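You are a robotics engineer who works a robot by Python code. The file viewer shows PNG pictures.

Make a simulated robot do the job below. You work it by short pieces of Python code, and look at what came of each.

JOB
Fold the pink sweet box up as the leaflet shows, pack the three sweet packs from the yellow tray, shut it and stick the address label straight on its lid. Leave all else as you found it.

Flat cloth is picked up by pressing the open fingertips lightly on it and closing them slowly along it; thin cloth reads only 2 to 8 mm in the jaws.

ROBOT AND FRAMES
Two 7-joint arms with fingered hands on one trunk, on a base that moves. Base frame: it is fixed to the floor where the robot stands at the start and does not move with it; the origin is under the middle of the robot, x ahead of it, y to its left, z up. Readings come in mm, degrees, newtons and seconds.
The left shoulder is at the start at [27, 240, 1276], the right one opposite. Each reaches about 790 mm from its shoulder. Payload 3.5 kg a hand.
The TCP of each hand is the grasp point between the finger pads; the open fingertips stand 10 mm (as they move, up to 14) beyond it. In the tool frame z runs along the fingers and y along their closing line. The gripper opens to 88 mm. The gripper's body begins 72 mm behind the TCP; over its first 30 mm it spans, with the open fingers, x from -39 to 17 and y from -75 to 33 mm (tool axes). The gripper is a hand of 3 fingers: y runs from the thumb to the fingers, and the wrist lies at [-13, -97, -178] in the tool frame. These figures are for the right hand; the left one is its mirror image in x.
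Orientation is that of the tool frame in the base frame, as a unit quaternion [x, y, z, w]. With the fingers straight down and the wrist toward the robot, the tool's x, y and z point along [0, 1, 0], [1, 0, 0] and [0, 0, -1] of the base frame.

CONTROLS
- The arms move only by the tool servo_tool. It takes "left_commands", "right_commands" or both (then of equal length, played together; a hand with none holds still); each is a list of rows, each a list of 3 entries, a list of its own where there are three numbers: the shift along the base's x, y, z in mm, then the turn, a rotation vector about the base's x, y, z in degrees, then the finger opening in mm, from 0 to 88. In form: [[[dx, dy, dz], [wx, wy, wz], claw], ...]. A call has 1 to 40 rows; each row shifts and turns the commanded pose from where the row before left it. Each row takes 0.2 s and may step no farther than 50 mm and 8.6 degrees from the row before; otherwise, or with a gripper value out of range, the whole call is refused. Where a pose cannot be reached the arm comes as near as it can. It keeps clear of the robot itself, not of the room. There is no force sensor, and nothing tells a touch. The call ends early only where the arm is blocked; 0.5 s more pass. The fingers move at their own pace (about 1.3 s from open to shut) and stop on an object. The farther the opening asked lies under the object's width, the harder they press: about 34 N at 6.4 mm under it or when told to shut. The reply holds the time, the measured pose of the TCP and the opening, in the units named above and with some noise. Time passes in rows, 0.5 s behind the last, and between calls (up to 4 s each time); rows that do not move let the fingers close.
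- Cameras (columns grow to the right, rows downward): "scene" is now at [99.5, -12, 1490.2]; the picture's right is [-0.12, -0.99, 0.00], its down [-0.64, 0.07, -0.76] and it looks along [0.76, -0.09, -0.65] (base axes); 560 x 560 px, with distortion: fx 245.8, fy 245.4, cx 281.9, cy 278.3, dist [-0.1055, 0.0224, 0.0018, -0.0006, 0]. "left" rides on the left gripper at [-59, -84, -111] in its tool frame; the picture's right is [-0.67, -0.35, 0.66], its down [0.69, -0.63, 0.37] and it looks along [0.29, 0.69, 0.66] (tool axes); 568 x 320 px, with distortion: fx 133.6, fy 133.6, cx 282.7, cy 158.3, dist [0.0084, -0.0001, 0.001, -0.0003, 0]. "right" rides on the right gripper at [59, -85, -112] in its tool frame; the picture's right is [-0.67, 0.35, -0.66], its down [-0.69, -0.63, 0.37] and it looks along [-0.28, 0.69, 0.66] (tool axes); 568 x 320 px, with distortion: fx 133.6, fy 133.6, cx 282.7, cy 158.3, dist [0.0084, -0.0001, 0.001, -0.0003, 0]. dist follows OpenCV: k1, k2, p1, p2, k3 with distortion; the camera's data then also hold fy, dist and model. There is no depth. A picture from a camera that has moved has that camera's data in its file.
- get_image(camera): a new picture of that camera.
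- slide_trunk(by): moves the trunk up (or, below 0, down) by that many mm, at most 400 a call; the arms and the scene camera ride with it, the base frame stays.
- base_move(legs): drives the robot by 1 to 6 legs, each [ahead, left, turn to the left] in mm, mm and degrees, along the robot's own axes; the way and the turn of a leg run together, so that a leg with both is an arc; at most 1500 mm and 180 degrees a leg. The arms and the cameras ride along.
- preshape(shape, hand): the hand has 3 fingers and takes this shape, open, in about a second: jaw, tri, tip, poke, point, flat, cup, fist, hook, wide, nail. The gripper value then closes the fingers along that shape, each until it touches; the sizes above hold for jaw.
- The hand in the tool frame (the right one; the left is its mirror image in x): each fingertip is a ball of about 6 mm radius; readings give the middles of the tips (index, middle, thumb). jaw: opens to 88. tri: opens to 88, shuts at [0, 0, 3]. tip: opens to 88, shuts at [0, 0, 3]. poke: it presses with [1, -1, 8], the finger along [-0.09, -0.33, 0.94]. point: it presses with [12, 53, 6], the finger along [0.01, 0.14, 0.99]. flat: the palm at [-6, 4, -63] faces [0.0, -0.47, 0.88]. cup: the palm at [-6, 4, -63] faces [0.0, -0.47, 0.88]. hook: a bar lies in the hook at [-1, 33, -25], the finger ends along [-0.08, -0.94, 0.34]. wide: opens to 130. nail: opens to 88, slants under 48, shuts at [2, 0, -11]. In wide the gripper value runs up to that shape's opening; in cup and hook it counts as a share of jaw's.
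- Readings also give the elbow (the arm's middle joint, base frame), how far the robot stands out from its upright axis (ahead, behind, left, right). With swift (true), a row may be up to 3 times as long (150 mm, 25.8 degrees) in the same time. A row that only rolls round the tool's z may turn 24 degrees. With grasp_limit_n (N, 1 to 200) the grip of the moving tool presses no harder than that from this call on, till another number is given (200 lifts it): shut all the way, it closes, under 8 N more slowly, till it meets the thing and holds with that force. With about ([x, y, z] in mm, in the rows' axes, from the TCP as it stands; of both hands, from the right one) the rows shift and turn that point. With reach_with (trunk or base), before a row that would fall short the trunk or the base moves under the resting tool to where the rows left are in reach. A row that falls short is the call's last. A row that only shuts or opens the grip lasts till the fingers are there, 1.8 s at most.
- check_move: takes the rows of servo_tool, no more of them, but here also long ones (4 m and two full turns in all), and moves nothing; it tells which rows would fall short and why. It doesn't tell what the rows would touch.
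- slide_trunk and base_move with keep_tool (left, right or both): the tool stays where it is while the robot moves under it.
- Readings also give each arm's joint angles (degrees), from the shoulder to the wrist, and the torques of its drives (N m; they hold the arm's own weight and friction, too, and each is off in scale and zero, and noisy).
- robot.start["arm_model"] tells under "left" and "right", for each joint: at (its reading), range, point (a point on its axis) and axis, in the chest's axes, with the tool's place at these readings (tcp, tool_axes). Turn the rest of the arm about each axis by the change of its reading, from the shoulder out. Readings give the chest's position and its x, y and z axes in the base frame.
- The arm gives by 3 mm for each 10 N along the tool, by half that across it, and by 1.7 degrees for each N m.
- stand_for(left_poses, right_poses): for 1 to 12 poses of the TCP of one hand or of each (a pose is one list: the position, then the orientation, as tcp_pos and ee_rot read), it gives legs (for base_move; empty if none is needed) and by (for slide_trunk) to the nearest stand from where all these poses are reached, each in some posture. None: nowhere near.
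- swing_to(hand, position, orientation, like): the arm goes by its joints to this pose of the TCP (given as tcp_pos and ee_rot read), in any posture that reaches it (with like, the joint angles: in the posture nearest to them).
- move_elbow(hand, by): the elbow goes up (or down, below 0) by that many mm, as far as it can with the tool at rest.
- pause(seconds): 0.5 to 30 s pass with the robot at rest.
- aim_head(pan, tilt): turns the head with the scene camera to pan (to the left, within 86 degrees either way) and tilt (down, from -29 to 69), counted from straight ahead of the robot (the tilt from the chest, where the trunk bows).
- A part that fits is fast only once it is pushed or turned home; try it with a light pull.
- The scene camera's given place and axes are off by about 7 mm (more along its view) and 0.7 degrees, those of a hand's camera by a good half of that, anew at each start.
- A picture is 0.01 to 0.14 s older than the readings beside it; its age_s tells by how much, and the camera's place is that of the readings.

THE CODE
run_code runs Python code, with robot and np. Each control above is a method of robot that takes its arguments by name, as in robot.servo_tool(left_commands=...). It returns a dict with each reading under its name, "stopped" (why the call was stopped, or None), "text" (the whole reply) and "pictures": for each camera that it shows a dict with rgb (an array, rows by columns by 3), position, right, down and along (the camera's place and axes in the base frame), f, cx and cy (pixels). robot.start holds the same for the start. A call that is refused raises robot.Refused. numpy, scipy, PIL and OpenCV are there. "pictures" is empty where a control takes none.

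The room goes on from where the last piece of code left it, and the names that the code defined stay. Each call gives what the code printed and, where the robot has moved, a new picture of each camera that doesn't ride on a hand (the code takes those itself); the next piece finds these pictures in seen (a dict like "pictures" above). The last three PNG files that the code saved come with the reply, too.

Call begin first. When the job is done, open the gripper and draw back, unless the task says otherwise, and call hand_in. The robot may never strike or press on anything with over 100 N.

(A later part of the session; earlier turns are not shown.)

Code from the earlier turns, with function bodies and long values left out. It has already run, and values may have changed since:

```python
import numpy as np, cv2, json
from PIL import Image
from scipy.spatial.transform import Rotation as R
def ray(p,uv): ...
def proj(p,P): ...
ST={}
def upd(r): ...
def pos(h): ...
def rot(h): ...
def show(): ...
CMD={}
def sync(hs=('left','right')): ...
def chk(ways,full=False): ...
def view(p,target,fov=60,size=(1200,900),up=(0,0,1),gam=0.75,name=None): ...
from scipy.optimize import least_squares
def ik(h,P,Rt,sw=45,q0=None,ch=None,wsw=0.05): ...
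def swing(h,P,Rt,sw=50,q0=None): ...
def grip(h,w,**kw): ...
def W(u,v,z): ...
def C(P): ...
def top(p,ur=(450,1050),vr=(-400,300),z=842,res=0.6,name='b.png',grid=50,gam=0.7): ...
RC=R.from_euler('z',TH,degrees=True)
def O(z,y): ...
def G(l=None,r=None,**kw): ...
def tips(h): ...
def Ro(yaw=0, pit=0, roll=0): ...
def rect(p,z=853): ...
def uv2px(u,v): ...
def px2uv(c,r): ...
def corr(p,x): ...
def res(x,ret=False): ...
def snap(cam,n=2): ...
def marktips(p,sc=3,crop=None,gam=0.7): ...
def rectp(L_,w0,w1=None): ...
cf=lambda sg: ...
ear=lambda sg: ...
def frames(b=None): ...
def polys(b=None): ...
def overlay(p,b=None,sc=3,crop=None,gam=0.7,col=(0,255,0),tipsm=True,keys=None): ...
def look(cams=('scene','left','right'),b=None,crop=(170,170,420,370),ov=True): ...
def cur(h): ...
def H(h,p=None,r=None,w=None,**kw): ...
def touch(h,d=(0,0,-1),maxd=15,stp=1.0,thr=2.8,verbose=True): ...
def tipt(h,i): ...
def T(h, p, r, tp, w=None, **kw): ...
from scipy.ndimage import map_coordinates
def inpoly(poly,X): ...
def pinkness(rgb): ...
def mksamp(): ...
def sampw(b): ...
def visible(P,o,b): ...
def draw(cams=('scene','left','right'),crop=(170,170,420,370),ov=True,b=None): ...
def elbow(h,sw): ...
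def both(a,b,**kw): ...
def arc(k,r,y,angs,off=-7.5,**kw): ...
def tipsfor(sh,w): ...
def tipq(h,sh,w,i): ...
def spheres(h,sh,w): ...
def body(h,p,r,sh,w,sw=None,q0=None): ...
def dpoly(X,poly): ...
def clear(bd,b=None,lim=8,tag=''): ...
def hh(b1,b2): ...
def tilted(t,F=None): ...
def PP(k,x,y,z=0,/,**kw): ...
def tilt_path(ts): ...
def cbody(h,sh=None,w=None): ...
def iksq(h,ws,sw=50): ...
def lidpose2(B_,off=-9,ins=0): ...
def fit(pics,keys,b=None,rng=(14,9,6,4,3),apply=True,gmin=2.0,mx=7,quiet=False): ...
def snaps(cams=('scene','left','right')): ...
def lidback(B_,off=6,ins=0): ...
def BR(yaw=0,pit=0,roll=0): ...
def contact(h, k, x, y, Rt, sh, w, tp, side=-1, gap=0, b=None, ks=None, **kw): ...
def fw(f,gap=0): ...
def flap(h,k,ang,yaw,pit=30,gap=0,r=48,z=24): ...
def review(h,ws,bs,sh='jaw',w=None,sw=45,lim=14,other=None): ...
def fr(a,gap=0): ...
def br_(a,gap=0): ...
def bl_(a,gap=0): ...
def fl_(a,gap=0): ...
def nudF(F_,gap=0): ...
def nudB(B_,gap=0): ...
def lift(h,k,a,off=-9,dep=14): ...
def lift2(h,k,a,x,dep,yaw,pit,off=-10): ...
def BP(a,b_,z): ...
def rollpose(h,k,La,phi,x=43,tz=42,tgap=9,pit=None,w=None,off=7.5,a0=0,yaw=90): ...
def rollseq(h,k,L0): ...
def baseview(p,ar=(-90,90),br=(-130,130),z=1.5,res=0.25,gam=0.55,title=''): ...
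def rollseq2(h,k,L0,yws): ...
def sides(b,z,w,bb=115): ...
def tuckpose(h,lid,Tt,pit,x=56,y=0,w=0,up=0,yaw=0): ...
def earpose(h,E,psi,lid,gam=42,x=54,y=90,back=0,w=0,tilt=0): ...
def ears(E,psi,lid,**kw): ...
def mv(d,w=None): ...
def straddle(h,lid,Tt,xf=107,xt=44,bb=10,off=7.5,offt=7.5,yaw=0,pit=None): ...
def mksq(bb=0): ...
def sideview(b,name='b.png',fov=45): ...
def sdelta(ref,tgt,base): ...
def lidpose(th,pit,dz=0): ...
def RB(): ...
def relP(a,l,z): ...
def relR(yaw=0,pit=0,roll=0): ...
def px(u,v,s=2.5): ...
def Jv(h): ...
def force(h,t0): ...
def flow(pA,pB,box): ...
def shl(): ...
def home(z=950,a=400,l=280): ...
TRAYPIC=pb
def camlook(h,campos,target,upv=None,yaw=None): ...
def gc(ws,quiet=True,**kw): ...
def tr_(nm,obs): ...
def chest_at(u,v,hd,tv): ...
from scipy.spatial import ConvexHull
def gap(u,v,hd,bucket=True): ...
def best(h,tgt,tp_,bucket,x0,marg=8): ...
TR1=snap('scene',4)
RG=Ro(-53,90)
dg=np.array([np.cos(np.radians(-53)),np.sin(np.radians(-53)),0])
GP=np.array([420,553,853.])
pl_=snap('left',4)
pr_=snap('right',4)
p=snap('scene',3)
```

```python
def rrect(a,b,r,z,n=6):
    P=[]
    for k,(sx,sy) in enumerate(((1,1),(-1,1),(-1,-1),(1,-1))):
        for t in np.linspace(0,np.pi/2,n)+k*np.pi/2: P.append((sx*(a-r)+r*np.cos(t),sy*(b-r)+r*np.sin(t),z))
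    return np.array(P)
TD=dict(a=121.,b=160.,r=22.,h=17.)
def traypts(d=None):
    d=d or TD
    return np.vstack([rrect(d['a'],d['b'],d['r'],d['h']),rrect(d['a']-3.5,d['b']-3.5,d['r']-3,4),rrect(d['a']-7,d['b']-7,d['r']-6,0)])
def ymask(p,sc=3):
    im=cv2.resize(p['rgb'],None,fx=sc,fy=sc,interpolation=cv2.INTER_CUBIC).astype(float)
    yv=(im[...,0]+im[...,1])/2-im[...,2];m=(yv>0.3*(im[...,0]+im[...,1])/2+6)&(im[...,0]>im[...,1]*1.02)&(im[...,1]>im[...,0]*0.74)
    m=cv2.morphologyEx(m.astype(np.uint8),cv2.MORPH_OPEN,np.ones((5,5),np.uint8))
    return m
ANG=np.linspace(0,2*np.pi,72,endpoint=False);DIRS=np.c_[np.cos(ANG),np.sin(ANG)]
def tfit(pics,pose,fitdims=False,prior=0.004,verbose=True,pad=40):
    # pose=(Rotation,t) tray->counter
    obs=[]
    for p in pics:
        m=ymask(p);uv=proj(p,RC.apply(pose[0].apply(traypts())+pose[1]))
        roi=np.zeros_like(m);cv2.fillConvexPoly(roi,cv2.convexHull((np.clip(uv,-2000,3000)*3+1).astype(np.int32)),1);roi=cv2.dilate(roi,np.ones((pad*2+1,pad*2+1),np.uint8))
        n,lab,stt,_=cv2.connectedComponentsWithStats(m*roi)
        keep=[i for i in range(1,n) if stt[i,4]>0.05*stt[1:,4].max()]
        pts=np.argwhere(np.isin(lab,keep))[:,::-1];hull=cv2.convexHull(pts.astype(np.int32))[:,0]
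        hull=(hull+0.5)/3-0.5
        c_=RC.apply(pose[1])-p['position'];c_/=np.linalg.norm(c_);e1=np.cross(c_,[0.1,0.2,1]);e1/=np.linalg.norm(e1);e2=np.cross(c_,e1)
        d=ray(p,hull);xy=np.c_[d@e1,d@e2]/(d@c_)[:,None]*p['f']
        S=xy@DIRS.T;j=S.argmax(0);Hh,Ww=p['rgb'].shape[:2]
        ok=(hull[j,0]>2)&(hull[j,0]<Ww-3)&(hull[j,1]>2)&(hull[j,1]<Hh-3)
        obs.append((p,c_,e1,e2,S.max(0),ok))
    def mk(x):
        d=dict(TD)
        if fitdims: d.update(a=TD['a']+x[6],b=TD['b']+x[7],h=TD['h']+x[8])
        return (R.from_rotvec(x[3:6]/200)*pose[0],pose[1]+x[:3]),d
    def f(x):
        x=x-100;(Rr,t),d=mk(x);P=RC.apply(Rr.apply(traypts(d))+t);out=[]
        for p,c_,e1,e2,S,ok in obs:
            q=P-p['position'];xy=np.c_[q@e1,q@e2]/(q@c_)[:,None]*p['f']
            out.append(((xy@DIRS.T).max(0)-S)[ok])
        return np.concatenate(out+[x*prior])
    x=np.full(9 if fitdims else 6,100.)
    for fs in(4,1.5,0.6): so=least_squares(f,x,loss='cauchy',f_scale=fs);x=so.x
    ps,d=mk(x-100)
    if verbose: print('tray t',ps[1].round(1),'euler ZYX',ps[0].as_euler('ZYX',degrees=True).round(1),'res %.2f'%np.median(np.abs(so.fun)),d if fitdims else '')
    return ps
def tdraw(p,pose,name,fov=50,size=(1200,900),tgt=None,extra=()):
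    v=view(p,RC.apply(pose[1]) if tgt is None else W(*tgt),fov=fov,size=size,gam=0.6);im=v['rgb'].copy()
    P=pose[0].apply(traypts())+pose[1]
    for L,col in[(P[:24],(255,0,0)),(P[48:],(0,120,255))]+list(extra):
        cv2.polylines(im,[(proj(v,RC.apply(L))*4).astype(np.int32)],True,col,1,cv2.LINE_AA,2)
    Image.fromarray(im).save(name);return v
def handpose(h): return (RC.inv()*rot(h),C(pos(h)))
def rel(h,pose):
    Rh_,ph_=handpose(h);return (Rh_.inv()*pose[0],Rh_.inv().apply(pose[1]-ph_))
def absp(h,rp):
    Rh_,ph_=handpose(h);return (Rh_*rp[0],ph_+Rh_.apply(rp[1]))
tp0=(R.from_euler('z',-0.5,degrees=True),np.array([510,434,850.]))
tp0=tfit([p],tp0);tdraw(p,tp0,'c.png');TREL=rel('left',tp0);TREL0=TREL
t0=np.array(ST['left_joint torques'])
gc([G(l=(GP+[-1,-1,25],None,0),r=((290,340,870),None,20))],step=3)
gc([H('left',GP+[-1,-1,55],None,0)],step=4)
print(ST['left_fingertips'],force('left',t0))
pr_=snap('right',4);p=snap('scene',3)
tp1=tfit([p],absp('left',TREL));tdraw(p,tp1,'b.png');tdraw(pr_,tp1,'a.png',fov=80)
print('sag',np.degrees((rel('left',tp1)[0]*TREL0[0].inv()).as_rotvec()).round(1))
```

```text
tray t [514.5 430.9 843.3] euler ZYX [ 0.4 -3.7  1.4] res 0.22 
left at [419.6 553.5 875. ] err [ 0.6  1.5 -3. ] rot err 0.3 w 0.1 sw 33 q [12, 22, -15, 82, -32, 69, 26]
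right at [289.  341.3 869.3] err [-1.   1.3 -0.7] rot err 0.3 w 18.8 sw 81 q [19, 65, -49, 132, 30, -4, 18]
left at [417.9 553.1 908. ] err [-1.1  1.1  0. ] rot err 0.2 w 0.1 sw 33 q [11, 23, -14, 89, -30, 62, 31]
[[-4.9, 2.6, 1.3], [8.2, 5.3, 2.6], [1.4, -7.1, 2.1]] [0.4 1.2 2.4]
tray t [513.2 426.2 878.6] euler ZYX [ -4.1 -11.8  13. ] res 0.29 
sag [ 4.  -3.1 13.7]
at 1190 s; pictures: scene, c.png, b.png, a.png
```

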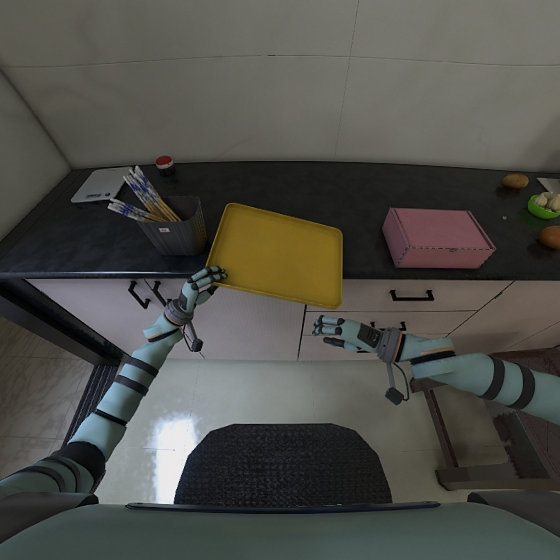

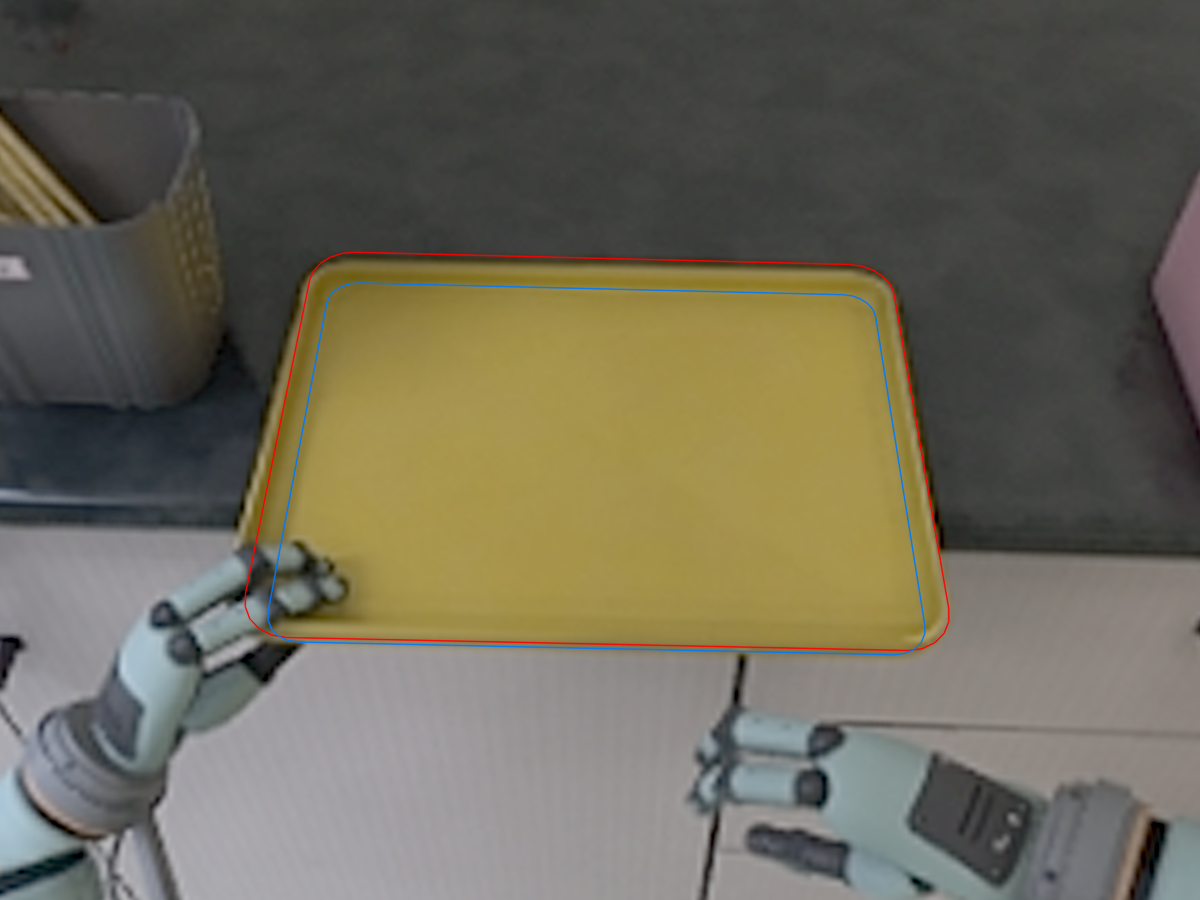

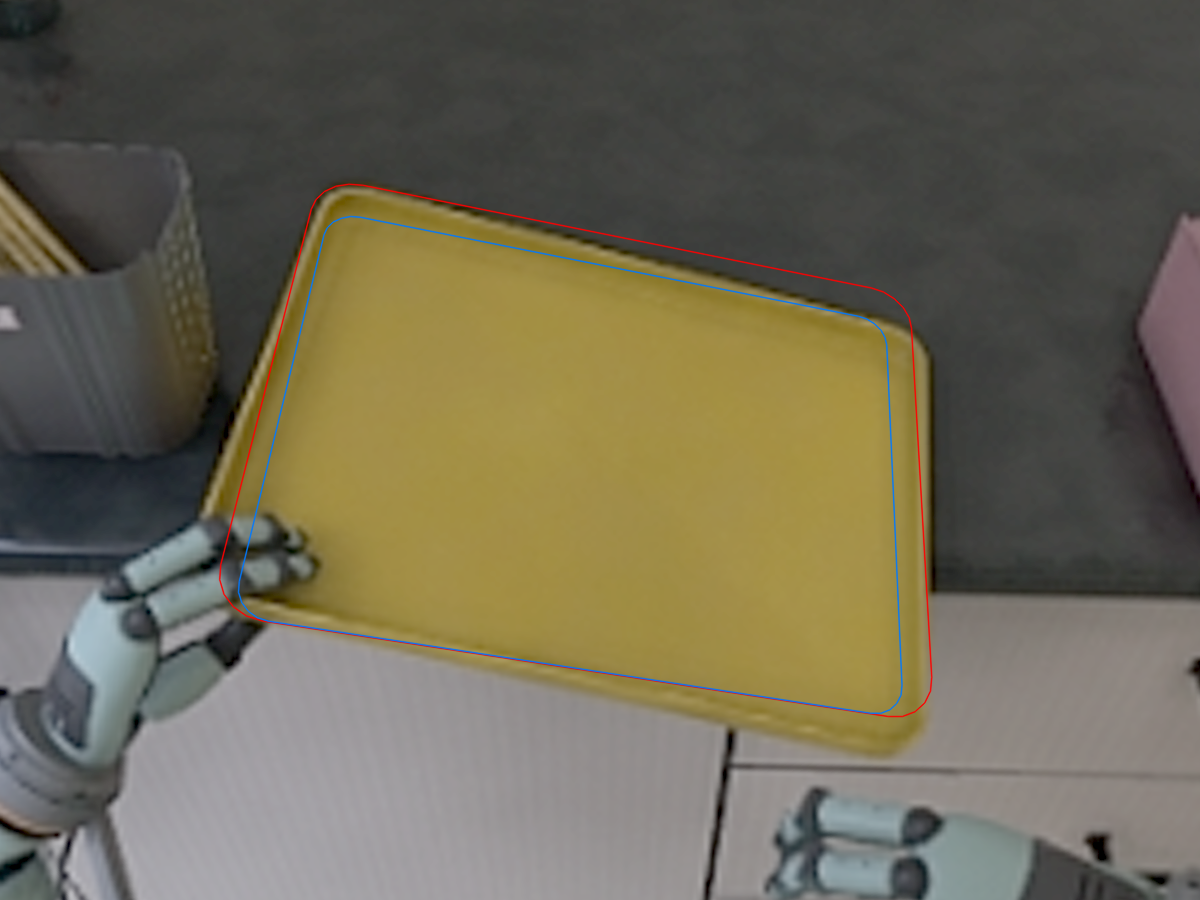

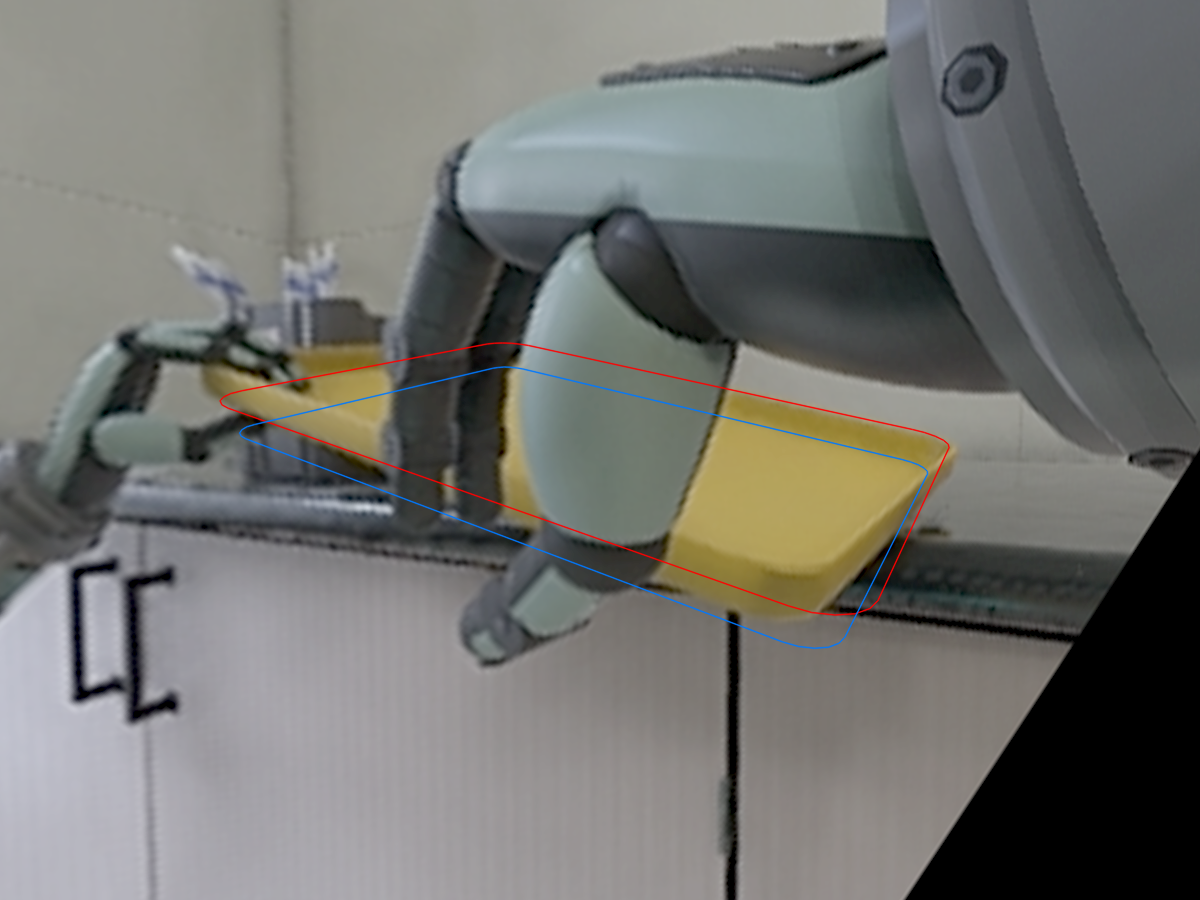

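```python
from scipy.ndimage import distance_transform_edt as edt
def tfit(pics,pose,fitdims=False,prior=0.003,verbose=True,gp=None,extra_occ=None):
    obs=[]
    S=[cbody(h,w=ST[h+'_width']) for h in('left','right')]
    SP=np.vstack([s[0] for s in S]);SR=np.concatenate([s[1] for s in S])
    for p in pics:
        m=ymask(p)>0;sd=(edt(~m)-edt(m))/3;sd=cv2.GaussianBlur(sd.astype(np.float32),(0,0),1.5)
        obs.append((p,sd))
    def mk(x):
        d=dict(TD)
        if fitdims: d.update(a=TD['a']+x[6],b=TD['b']+x[7],h=TD['h']+x[8])
        return (R.from_rotvec(x[3:6]/200)*pose[0],pose[1]+x[:3]),d
    x=np.zeros(9 if fitdims else 6)
    for fs in(8,4,2,1,0.6):
        (Rr,t),d=mk(x);P=Rr.apply(traypts(d))+t;samp=[]
        for p,sd in obs:
            o=C(p['position']);c_=(t-o)/np.linalg.norm(t-o);e1=np.cross(c_,[0.1,0.2,1]);e1/=np.linalg.norm(e1);e2=np.cross(c_,e1)
            q=P-o;xy=np.c_[q@e1,q@e2]/np.maximum(q@c_,5)[:,None];hv=ConvexHull(xy).vertices;I=[];J=[];Tt=[]
            for i,j in zip(hv,np.roll(hv,-1)):
                n=max(1,int(np.linalg.norm(P[i]-P[j])/10))
                for k in range(n): I.append(i);J.append(j);Tt.append(k/n)
            I,J,Tt=map(np.array,(I,J,Tt));X=P[I]*(1-Tt[:,None])+P[J]*Tt[:,None]
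            D=X-o;Ln=np.linalg.norm(D,axis=1);D/=Ln[:,None];kk=np.linalg.norm(SP-o,axis=1)>SR+8
            V=SP[kk]-o;tt=D@V.T;d2=(V**2).sum(1)[None]-tt**2
            vis=~((d2<(SR[kk][None]+7)**2)&(tt>0)&(tt<Ln[:,None]+25)).any(1)
            uv=proj(p,RC.apply(X));Hh,Ww=p['rgb'].shape[:2]
            vis&=(uv[:,0]>4)&(uv[:,0]<Ww-5)&(uv[:,1]>4)&(uv[:,1]<Hh-5)&((RC.apply(X)-p['position'])@p['along']>20)
            samp.append((I[vis],J[vis],Tt[vis]))
        def f(y):
            y=y-100;(Rr,t),d=mk(y);P=Rr.apply(traypts(d))+t;out=[]
            for (p,sd),(I,J,Tt) in zip(obs,samp):
                if not len(I): continue
                uv=proj(p,RC.apply(P[I]*(1-Tt[:,None])+P[J]*Tt[:,None]))
                out.append(map_coordinates(sd,[uv[:,1]*3+1,uv[:,0]*3+1],order=1,mode='nearest'))
            if gp is not None: out.append((Rr.apply(gp[0])+t-gp[1])*0.15)
            return np.concatenate(out+[y*prior])
        so=least_squares(f,x+100,loss='cauchy',f_scale=fs,diff_step=2e-3,max_nfev=30);x=so.x-100
    ps,d=mk(x)
    if verbose: print('tray t',ps[1].round(1),'euler ZYX',ps[0].as_euler('ZYX',degrees=True).round(1),'res %.2f'%np.median(np.abs(so.fun)),'n',[len(s[0]) for s in samp],d if fitdims else '')
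    return ps
tp0=(R.from_euler('z',-0.5,degrees=True),np.array([510,434,850.]))
tq_=tfit([TR1,TRAYPIC],(R.from_euler('z',-0.5,degrees=True),np.array([625,434,850.])),fitdims=True,prior=0.02)
tp1=tfit([p,pr_],tp1);tdraw(p,tp1,'b.png');tdraw(pr_,tp1,'a.png',fov=80);
```

```text
tray t [626.6 432.8 849.1] euler ZYX [-0.6 -0.5  0.3] res 0.23 n [118, 118] {'a': np.float64(123.99090282854097), 'b': np.float64(163.03311308119441), 'r': 22.0, 'h': np.float64(19.34019284718012)}
tray t [493.8 428.7 891.3] euler ZYX [-8.3 -7.8 13. ] res 0.13 n [103, 14]
at 1190 s; pictures: b.png, a.png
```

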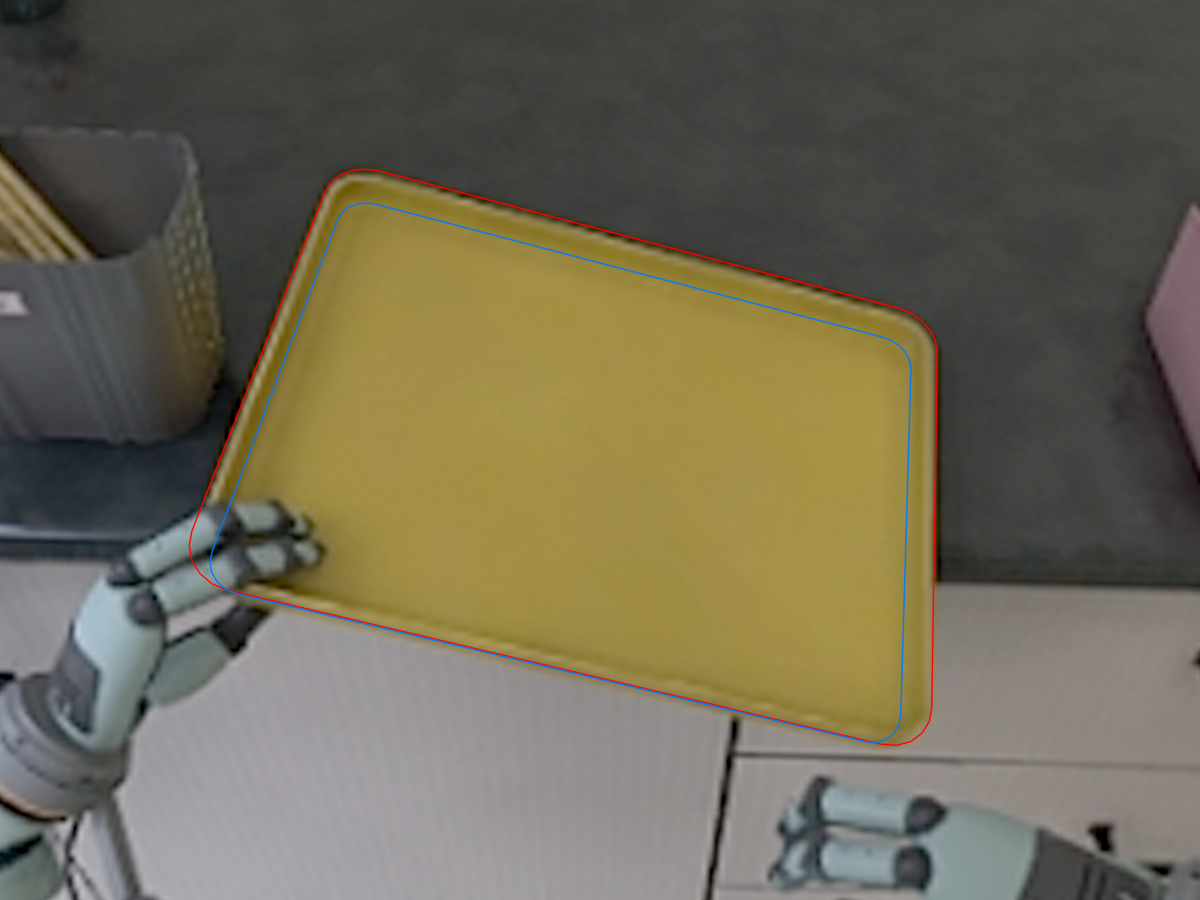

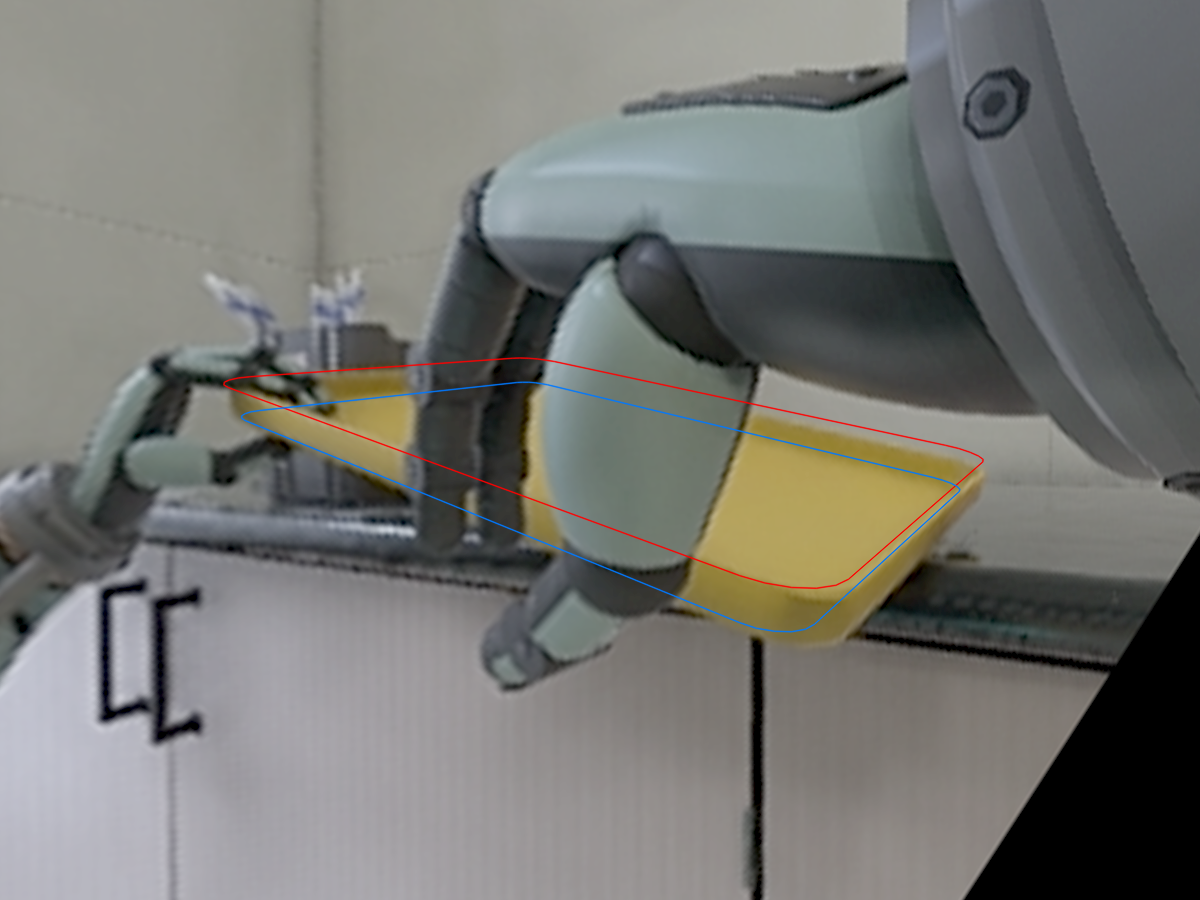

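```python
TD.update(a=123.5,b=162.5,h=19.)
gc([G(l=(GP+[4,-5,3],None,0),r=((250,230,930),None,20))],step=5)
p=snap('scene',3);tp1=tfit([p],(R.from_euler('z',-6,degrees=True),np.array([500,430,850.])));TREL=rel('left',tp1)
def place_by(h,rp,pose):
    Rh_=pose[0]*rp[0].inv();return pose[1]-Rh_.apply(rp[1]),RC*Rh_
gp_=tp1[0].inv().apply(C(pos('left'))-tp1[1]);print(gp_)
y0=tp1[0].as_euler('ZYX',degrees=True)[0];ws=[]
for s in np.linspace(0,1,7)[1:]:
    yw_=y0+(46-y0)*s;c_=tp1[1]+(np.array([512,405,850])-tp1[1])*min(1,s*2)
    P=c_+R.from_euler('z',yw_,degrees=True).apply(gp_);P[2]=856
    ws.append(H('left',P,Ro(-53+yw_-y0,90),0))
gc(ws,step=6,ang=2)
p=snap('scene',3);tp1=tfit([p],absp('left',TREL));tdraw(p,tp1,'b.png');
```

```text
left at [424.1 549.  856.5] err [0.1 1.  0.5] rot err 0.2 w 0.0 sw 32 q [14, 20, -16, 75, -33, 74, 22]
right at [249.3 230.6 928.1] err [-0.7  0.6 -1.9] rot err 0.3 w 18.8 sw 118 q [-6, 98, -28, 138, 33, 27, 12]
tray t [509.6 425.  848.7] euler ZYX [-4.   0.4 -0.1] res 0.14 n [107] 
[-94.1 117.7   7.4]
left at [362.5 420.8 856.3] err [0.5 1.7 0.3] rot err 0.4 w 0.0 sw 26 q [21, 12, -66, 84, 36, 94, -94]
tray t [505.4 375.4 850.2] euler ZYX [35.1  0.3  0.3] res 0.15 n [110]
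at 1204 s; pictures: scene, b.png
```

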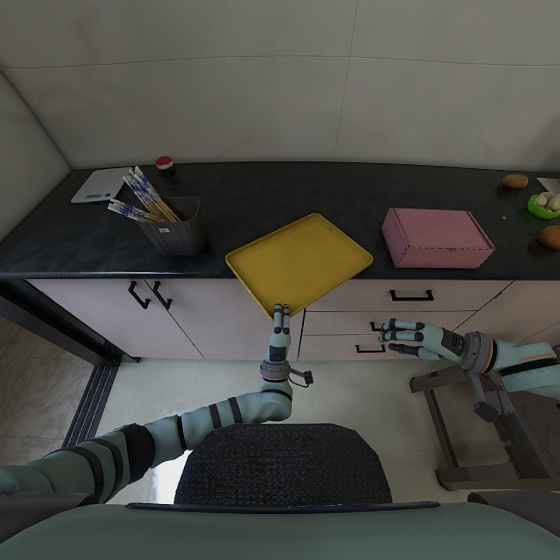

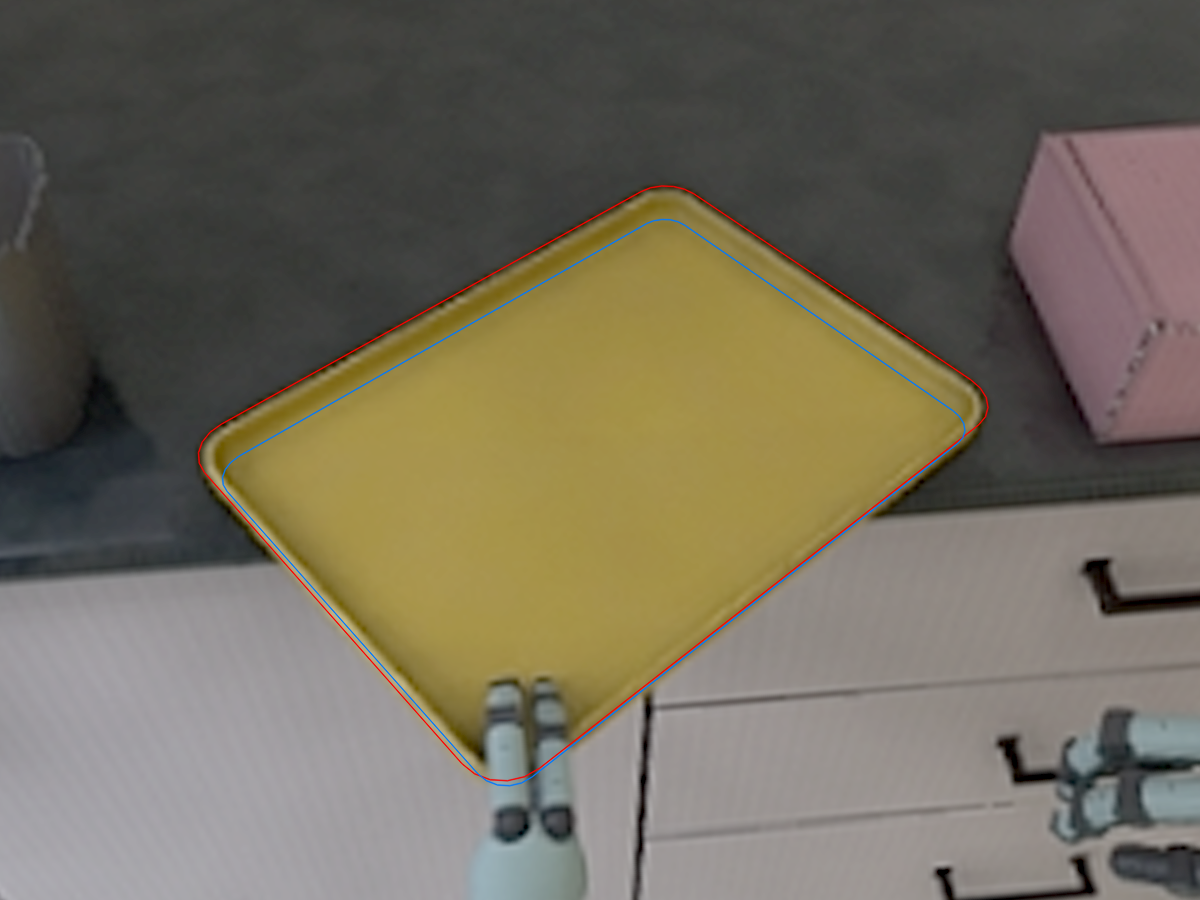

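```python
TREL=rel('left',tp1);gp_=tp1[0].inv().apply(C(pos('left'))-tp1[1]);print(gp_)
y0=35.1;ws=[]
for s in np.linspace(0,1,4)[1:]:
    yw_=y0+(55-y0)*s;c_=tp1[1]+(np.array([503,385,850])-tp1[1])*s
    P=c_+R.from_euler('z',yw_,degrees=True).apply(gp_);P[2]=856
    ws.append(H('left',P,Ro(-3+(yw_-y0)*0.9,90),0))
gc([H('right',(330,60,1000),Ro(30,35),20)])
gc(ws,step=6,ang=2)
p=snap('scene',3);tp1=tfit([p],absp('left',TREL));tdraw(p,tp1,'b.png');
```

```text
[-91.  119.3   5. ]
right at [328.1  62.2 998.8] err [-1.9  2.2 -1.2] rot err 0.4 w 18.8 sw 155 q [2, 137, -45, 131, 71, 56, -3]
left at [353.6 378.9 856.6] err [0.5 0.  0.6] rot err 0.4 w 0.4 sw 40 q [36, -2, -82, 67, 32, 137, -133]
tray t [503.1 367.1 849.8] euler ZYX [48.   0.   0.5] res 0.11 n [112]
at 1209 s; pictures: scene, b.png
```

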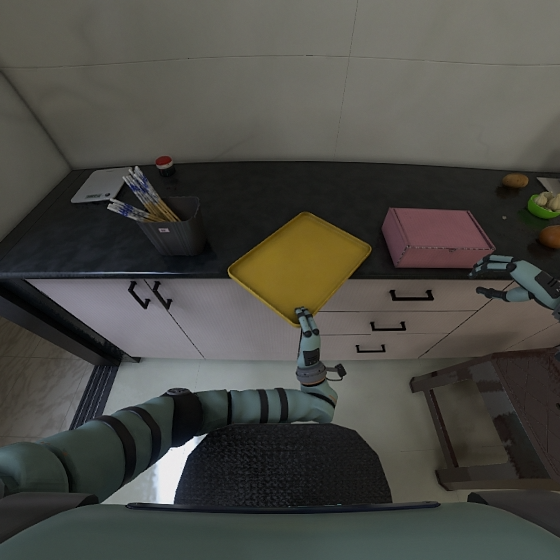

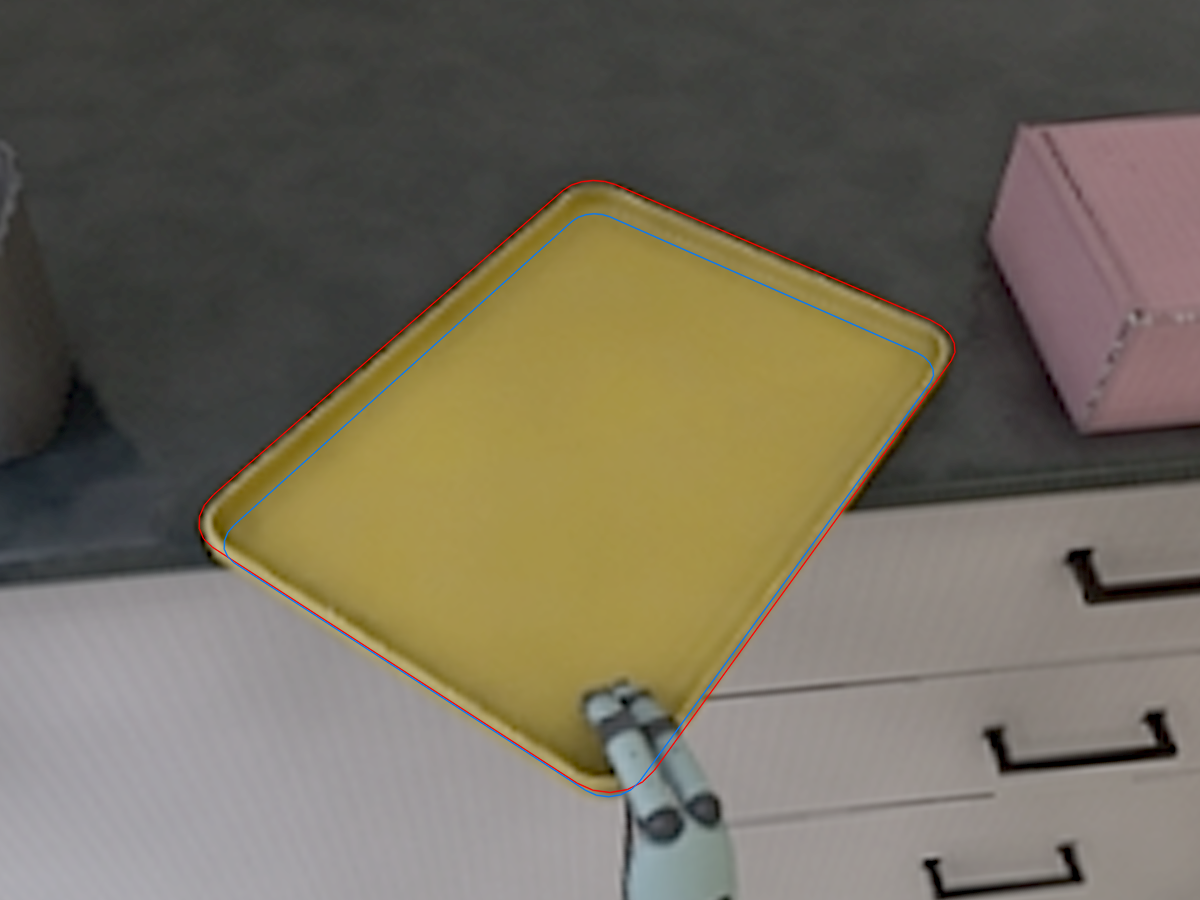

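```python
grip('left',14);grip('left',56)
P=cur('left');zd=C(CMD['left'][1].apply([0,0,1]))
gc([H('left',P-50*zd),H('left',(295,440,856),Ro(-15,90),56),H('left',(355,500,856),Ro(-42,90),56)],step=12,ang=5)
swing('right',W(300,120,1000),Ro(35,35),sw=40)
p=snap('scene',3);tp1=tfit([p],tp1);tdraw(p,tp1,'b.png');print(tips('left'))
```

```text
left at [357.  502.6 856.9] err [2.  2.6 0.9] rot err 0.4 w 53.9 sw 127 q [64, 39, -124, 94, 40, 132, -82]
right swung [ 315.1   73.9 1000.5] [-29.0, 62.5, 32.9, 139.5, 103.9, -36.0, -12.5] sw 74
tray t [503.5 367.7 848.3] euler ZYX [47.8  0.1 -0.2] res 0.14 n [118] 
[[356.5 496.5 890.7]
 [366.6 507.4 889.6]
 [359.  500.9 822. ]]
at 1219 s; pictures: scene, b.png
```

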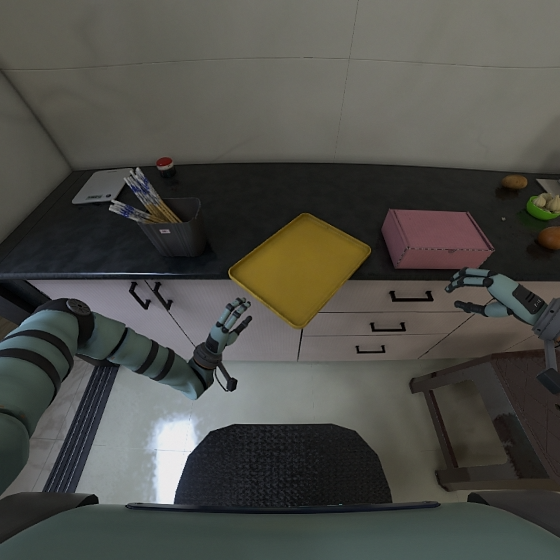

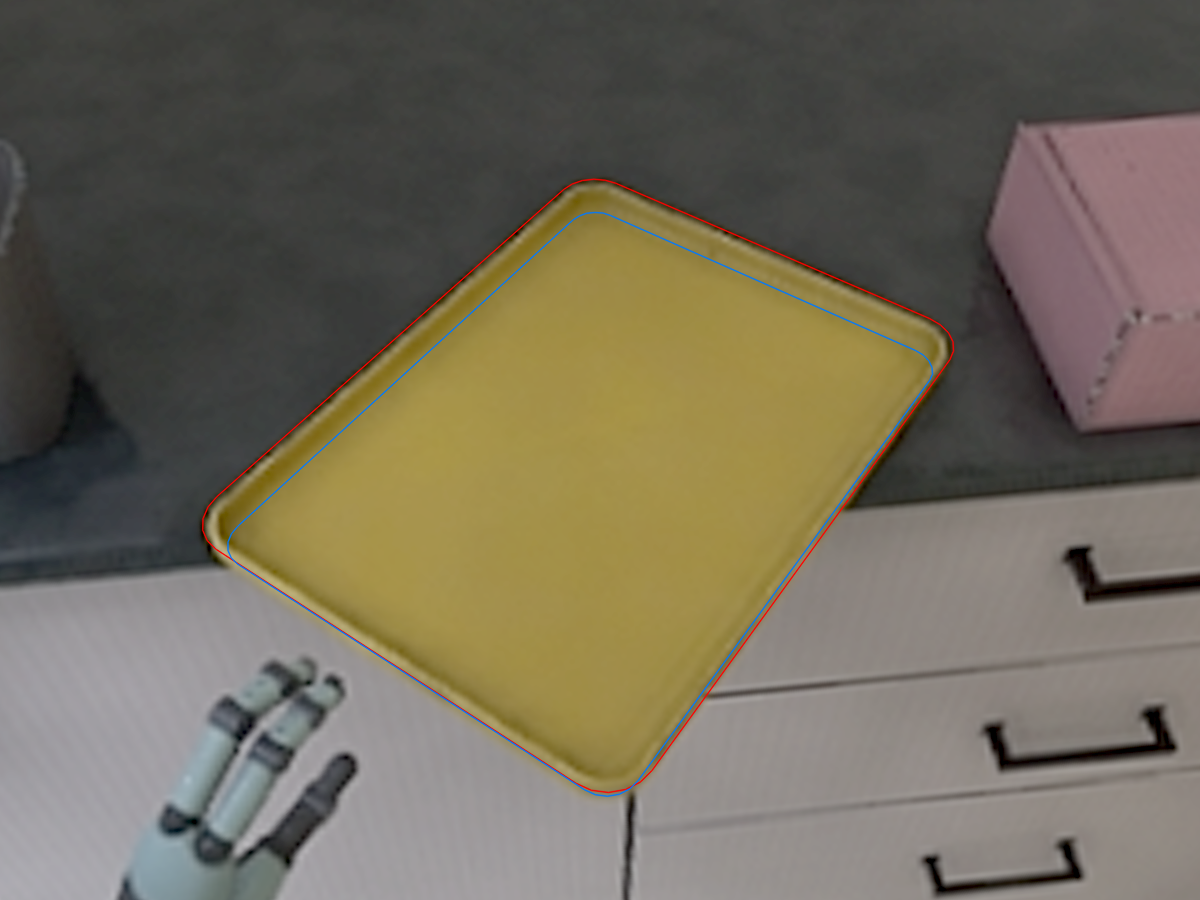

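```python
elbow('left',60);elbow('left',35);print(ST['left_joint angles'])
yw_=tp1[0].as_euler('ZYX',degrees=True)[0]
GP=tp1[1]+tp1[0].apply([0,162.5-44,0]);GP[2]=855;RG=Ro(yw_-90,90);dg=C(RG.apply([0,0,1]));print(GP)
gc([H('left',GP-60*dg,RG,56)],step=8)
e=C(pos('left'))-cur('left');print(e)
gc([H('left',GP-[e[0],e[1],0],RG,56)],step=8)
print(tp1[0].inv().apply(tips('left')-tp1[1]))
grip('left',12);grip('left',0);upd(robot.pause(seconds=0.6))
print(tp1[0].inv().apply(tips('left')-tp1[1]))
p=snap('scene',3);tp1=tfit([p],tp1);tdraw(p,tp1,'b.png');TREL=rel('left',tp1);TREL0=TREL;print(TREL[1])
```

```text
left swivel now 64 [0.3 2.7 0.2]
left swivel now 39 [0.8 2.4 0.1]
[5.9, 26.8, -36.6, 92.9, -0.9, 61.1, -10.6]
[415.7 447.3 855. ]
left at [373.4 489.1 856.2] err [2.1 1.5 1.2] rot err 0.5 w 53.9 sw 37 q [9, 25, -37, 90, -1, 61, -11]
[2.1 1.5 1.2]
left at [416.3 447.1 858. ] err [2.6 1.3 3. ] rot err 0.6 w 53.9 sw 31 q [17, 18, -38, 81, 0, 59, -11]
[[ -4.6 114.5  43.9]
 [ 10.2 114.3  42.9]
 [  0.3 115.4 -24.8]]
[[ -4.3 116.6  12.3]
 [ 10.4 115.7  13.2]
 [ -0.1 115.8   2.3]]
tray t [504.3 368.  849.3] euler ZYX [47.5  0.2  0.2] res 0.14 n [111] 
[ -0.3  -8.1 118.4]
at 1228 s; pictures: scene, b.png
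```

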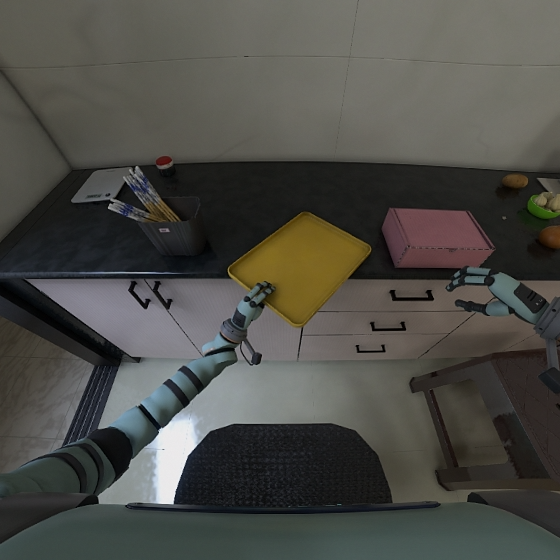

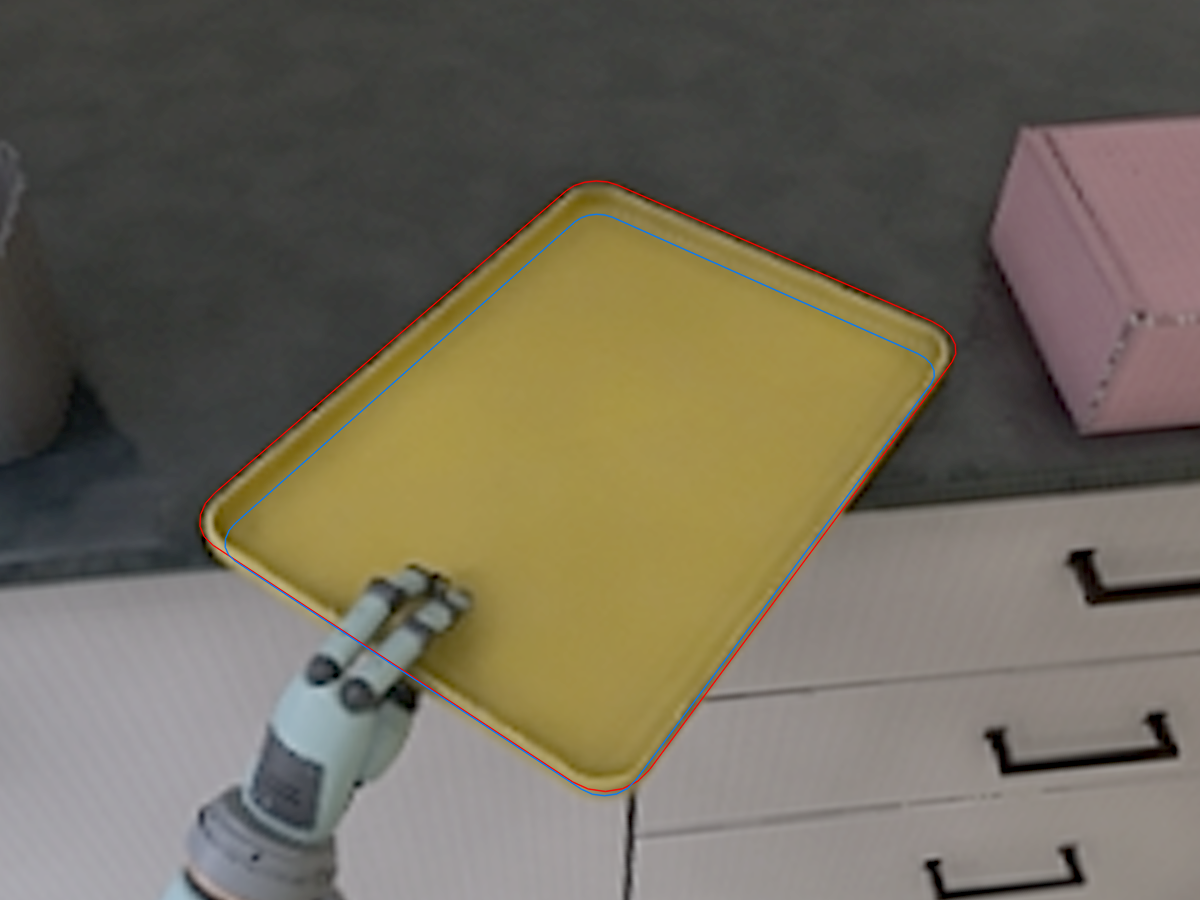

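```python
t0=np.array(ST['left_joint torques']);P=cur('left')
gc([H('left',P+[0,0,8],Ro(yw_-90,96),0),H('left',P+[0,0,40],Ro(yw_-90,102),0)],step=4,ang=2)
upd(robot.pause(seconds=1))
def tlook(cams=('scene',),names=('b.png','a.png','c.png'),fov=(50,80,80),upd_=True,n=3):
    global TREL,TP
    ps=[snap(c,n) for c in cams];TP=tfit(ps,absp('left',TREL))
    for p_,nm,fv in zip(ps,names,fov): tdraw(p_,TP,nm,fov=fv)
    r_=rel('left',TP);print('sag',np.degrees((r_[0]*TREL0[0].inv()).as_rotvec()).round(1),'tips in tray',TP[0].inv().apply(tips('left')-TP[1]).round(1).tolist(),'zmin %.0f'%(TP[0].apply(traypts())+TP[1])[:,2].min())
    if upd_: TREL=r_
    return ps
tlook();print(ST['left_fingertips'],np.array(ST['left_joint torques'])-t0,force('left',t0))
```

```text
left at [414.9 448.9 896.4] err [1.3 3.  1.4] rot err 0.6 w 0.0 sw 29 q [20, 15, -36, 77, -5, 72, -15]
tray t [502.5 365.9 905. ] euler ZYX [46.  -6.4 -8.3] res 0.15 n [112] 
sag [ 3.4 -2.5  5.8] tips in tray [[-7.1, 118.3, 12.1], [8.3, 119.0, 11.5], [-2.5, 118.4, 2.5]] zmin 871
[[-5.2, 2.5, 2.2], [10.1, 3.5, 2.4], [0.3, -6.6, 1.8]] [ 1.1 -1.1  0.   0.7  0.1  0.2  0. ] [ 0.7 -1.3  2.3]
at 1231 s; pictures: scene, b.png
```

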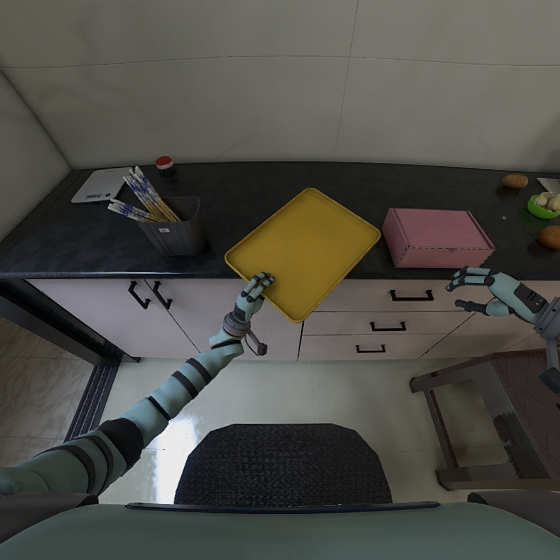

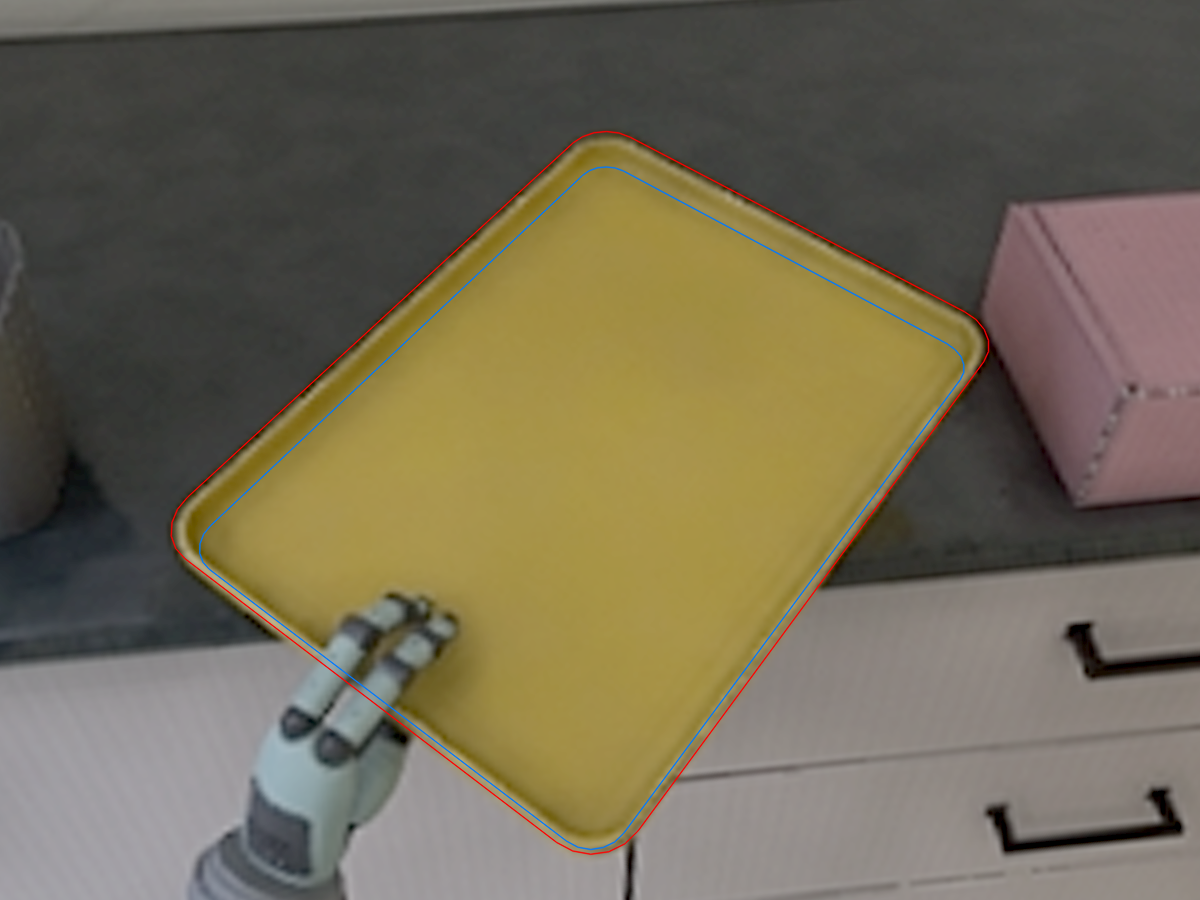

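```python
gc([H('left',(400,470,960),Ro(yw_-90,100),0)],step=10)
upd(robot.base_move(legs=[[-480,0,0]]));sync()
upd(robot.slide_trunk(by=130));sync();show()
tlook()
def flipR(yaw,pit,roll): return relR(yaw,pit)*R.from_euler('z',roll,degrees=True)
def HL(a,l,z,yaw,pit,roll,w=0): return {'left':(relP(a,l,z),flipR(yaw,pit,roll),w)}
FL1=[HL(520,200,1000,-20,70,0),HL(540,260,930,0,30,0)]
FL2=[HL(540,290,920,0,30,-60),HL(520,290,910,0,30,-120),HL(500,260,900,0,30,-180)]
FL3=[HL(540,260,950,0,65,-180),HL(560,260,1000,0,100,-180)]
chk(FL1+FL2+FL3);
```

```text
left at [400.7 471.8 960.8] err [0.7 1.8 0.8] rot err 0.4 w 0.0 sw 31 q [15, 22, -33, 98, 4, 53, -9]
left [ -11.6  482.1 1088.9] y [-0.11, 0.13, 0.98] z [0.63, -0.76, 0.17] w 0.0 jaw q [13.1, 17.7, -31.6, 89.3, -1.3, 56.2, -4.2] elb [-321.4, 797.5, 994.1]
right [-163.1  146.7 1129. ] y [0.73, 0.37, 0.57] z [0.51, 0.26, -0.82] w 18.8 jaw q [-25.6, 69.5, 22.2, 133.9, 100.6, -31.5, -10.6] elb [-601.4, -6.2, 1192.5]
t 1238.7 base [-476.5, 499.5, -9.0] chest [-494.6, 507.4, 1275.9]
tray t [   9.   388.8 1087.9] euler ZYX [44.6 -6.8 -7.1] res 0.25 n [110] 
sag [ 2.5 -3.7  6. ] tips in tray [[-9.3, 122.2, 20.2], [6.0, 123.2, 19.5], [-5.0, 122.5, 10.4]] zmin 1056
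every row is in reach
left fingertips at the last pose, as now bent (base frame): [[120.0, 673.0, 1000.0], [118.0, 658.0, 998.0], [118.0, 668.0, 1009.0]]
at 1239 s; pictures: scene, b.png
```

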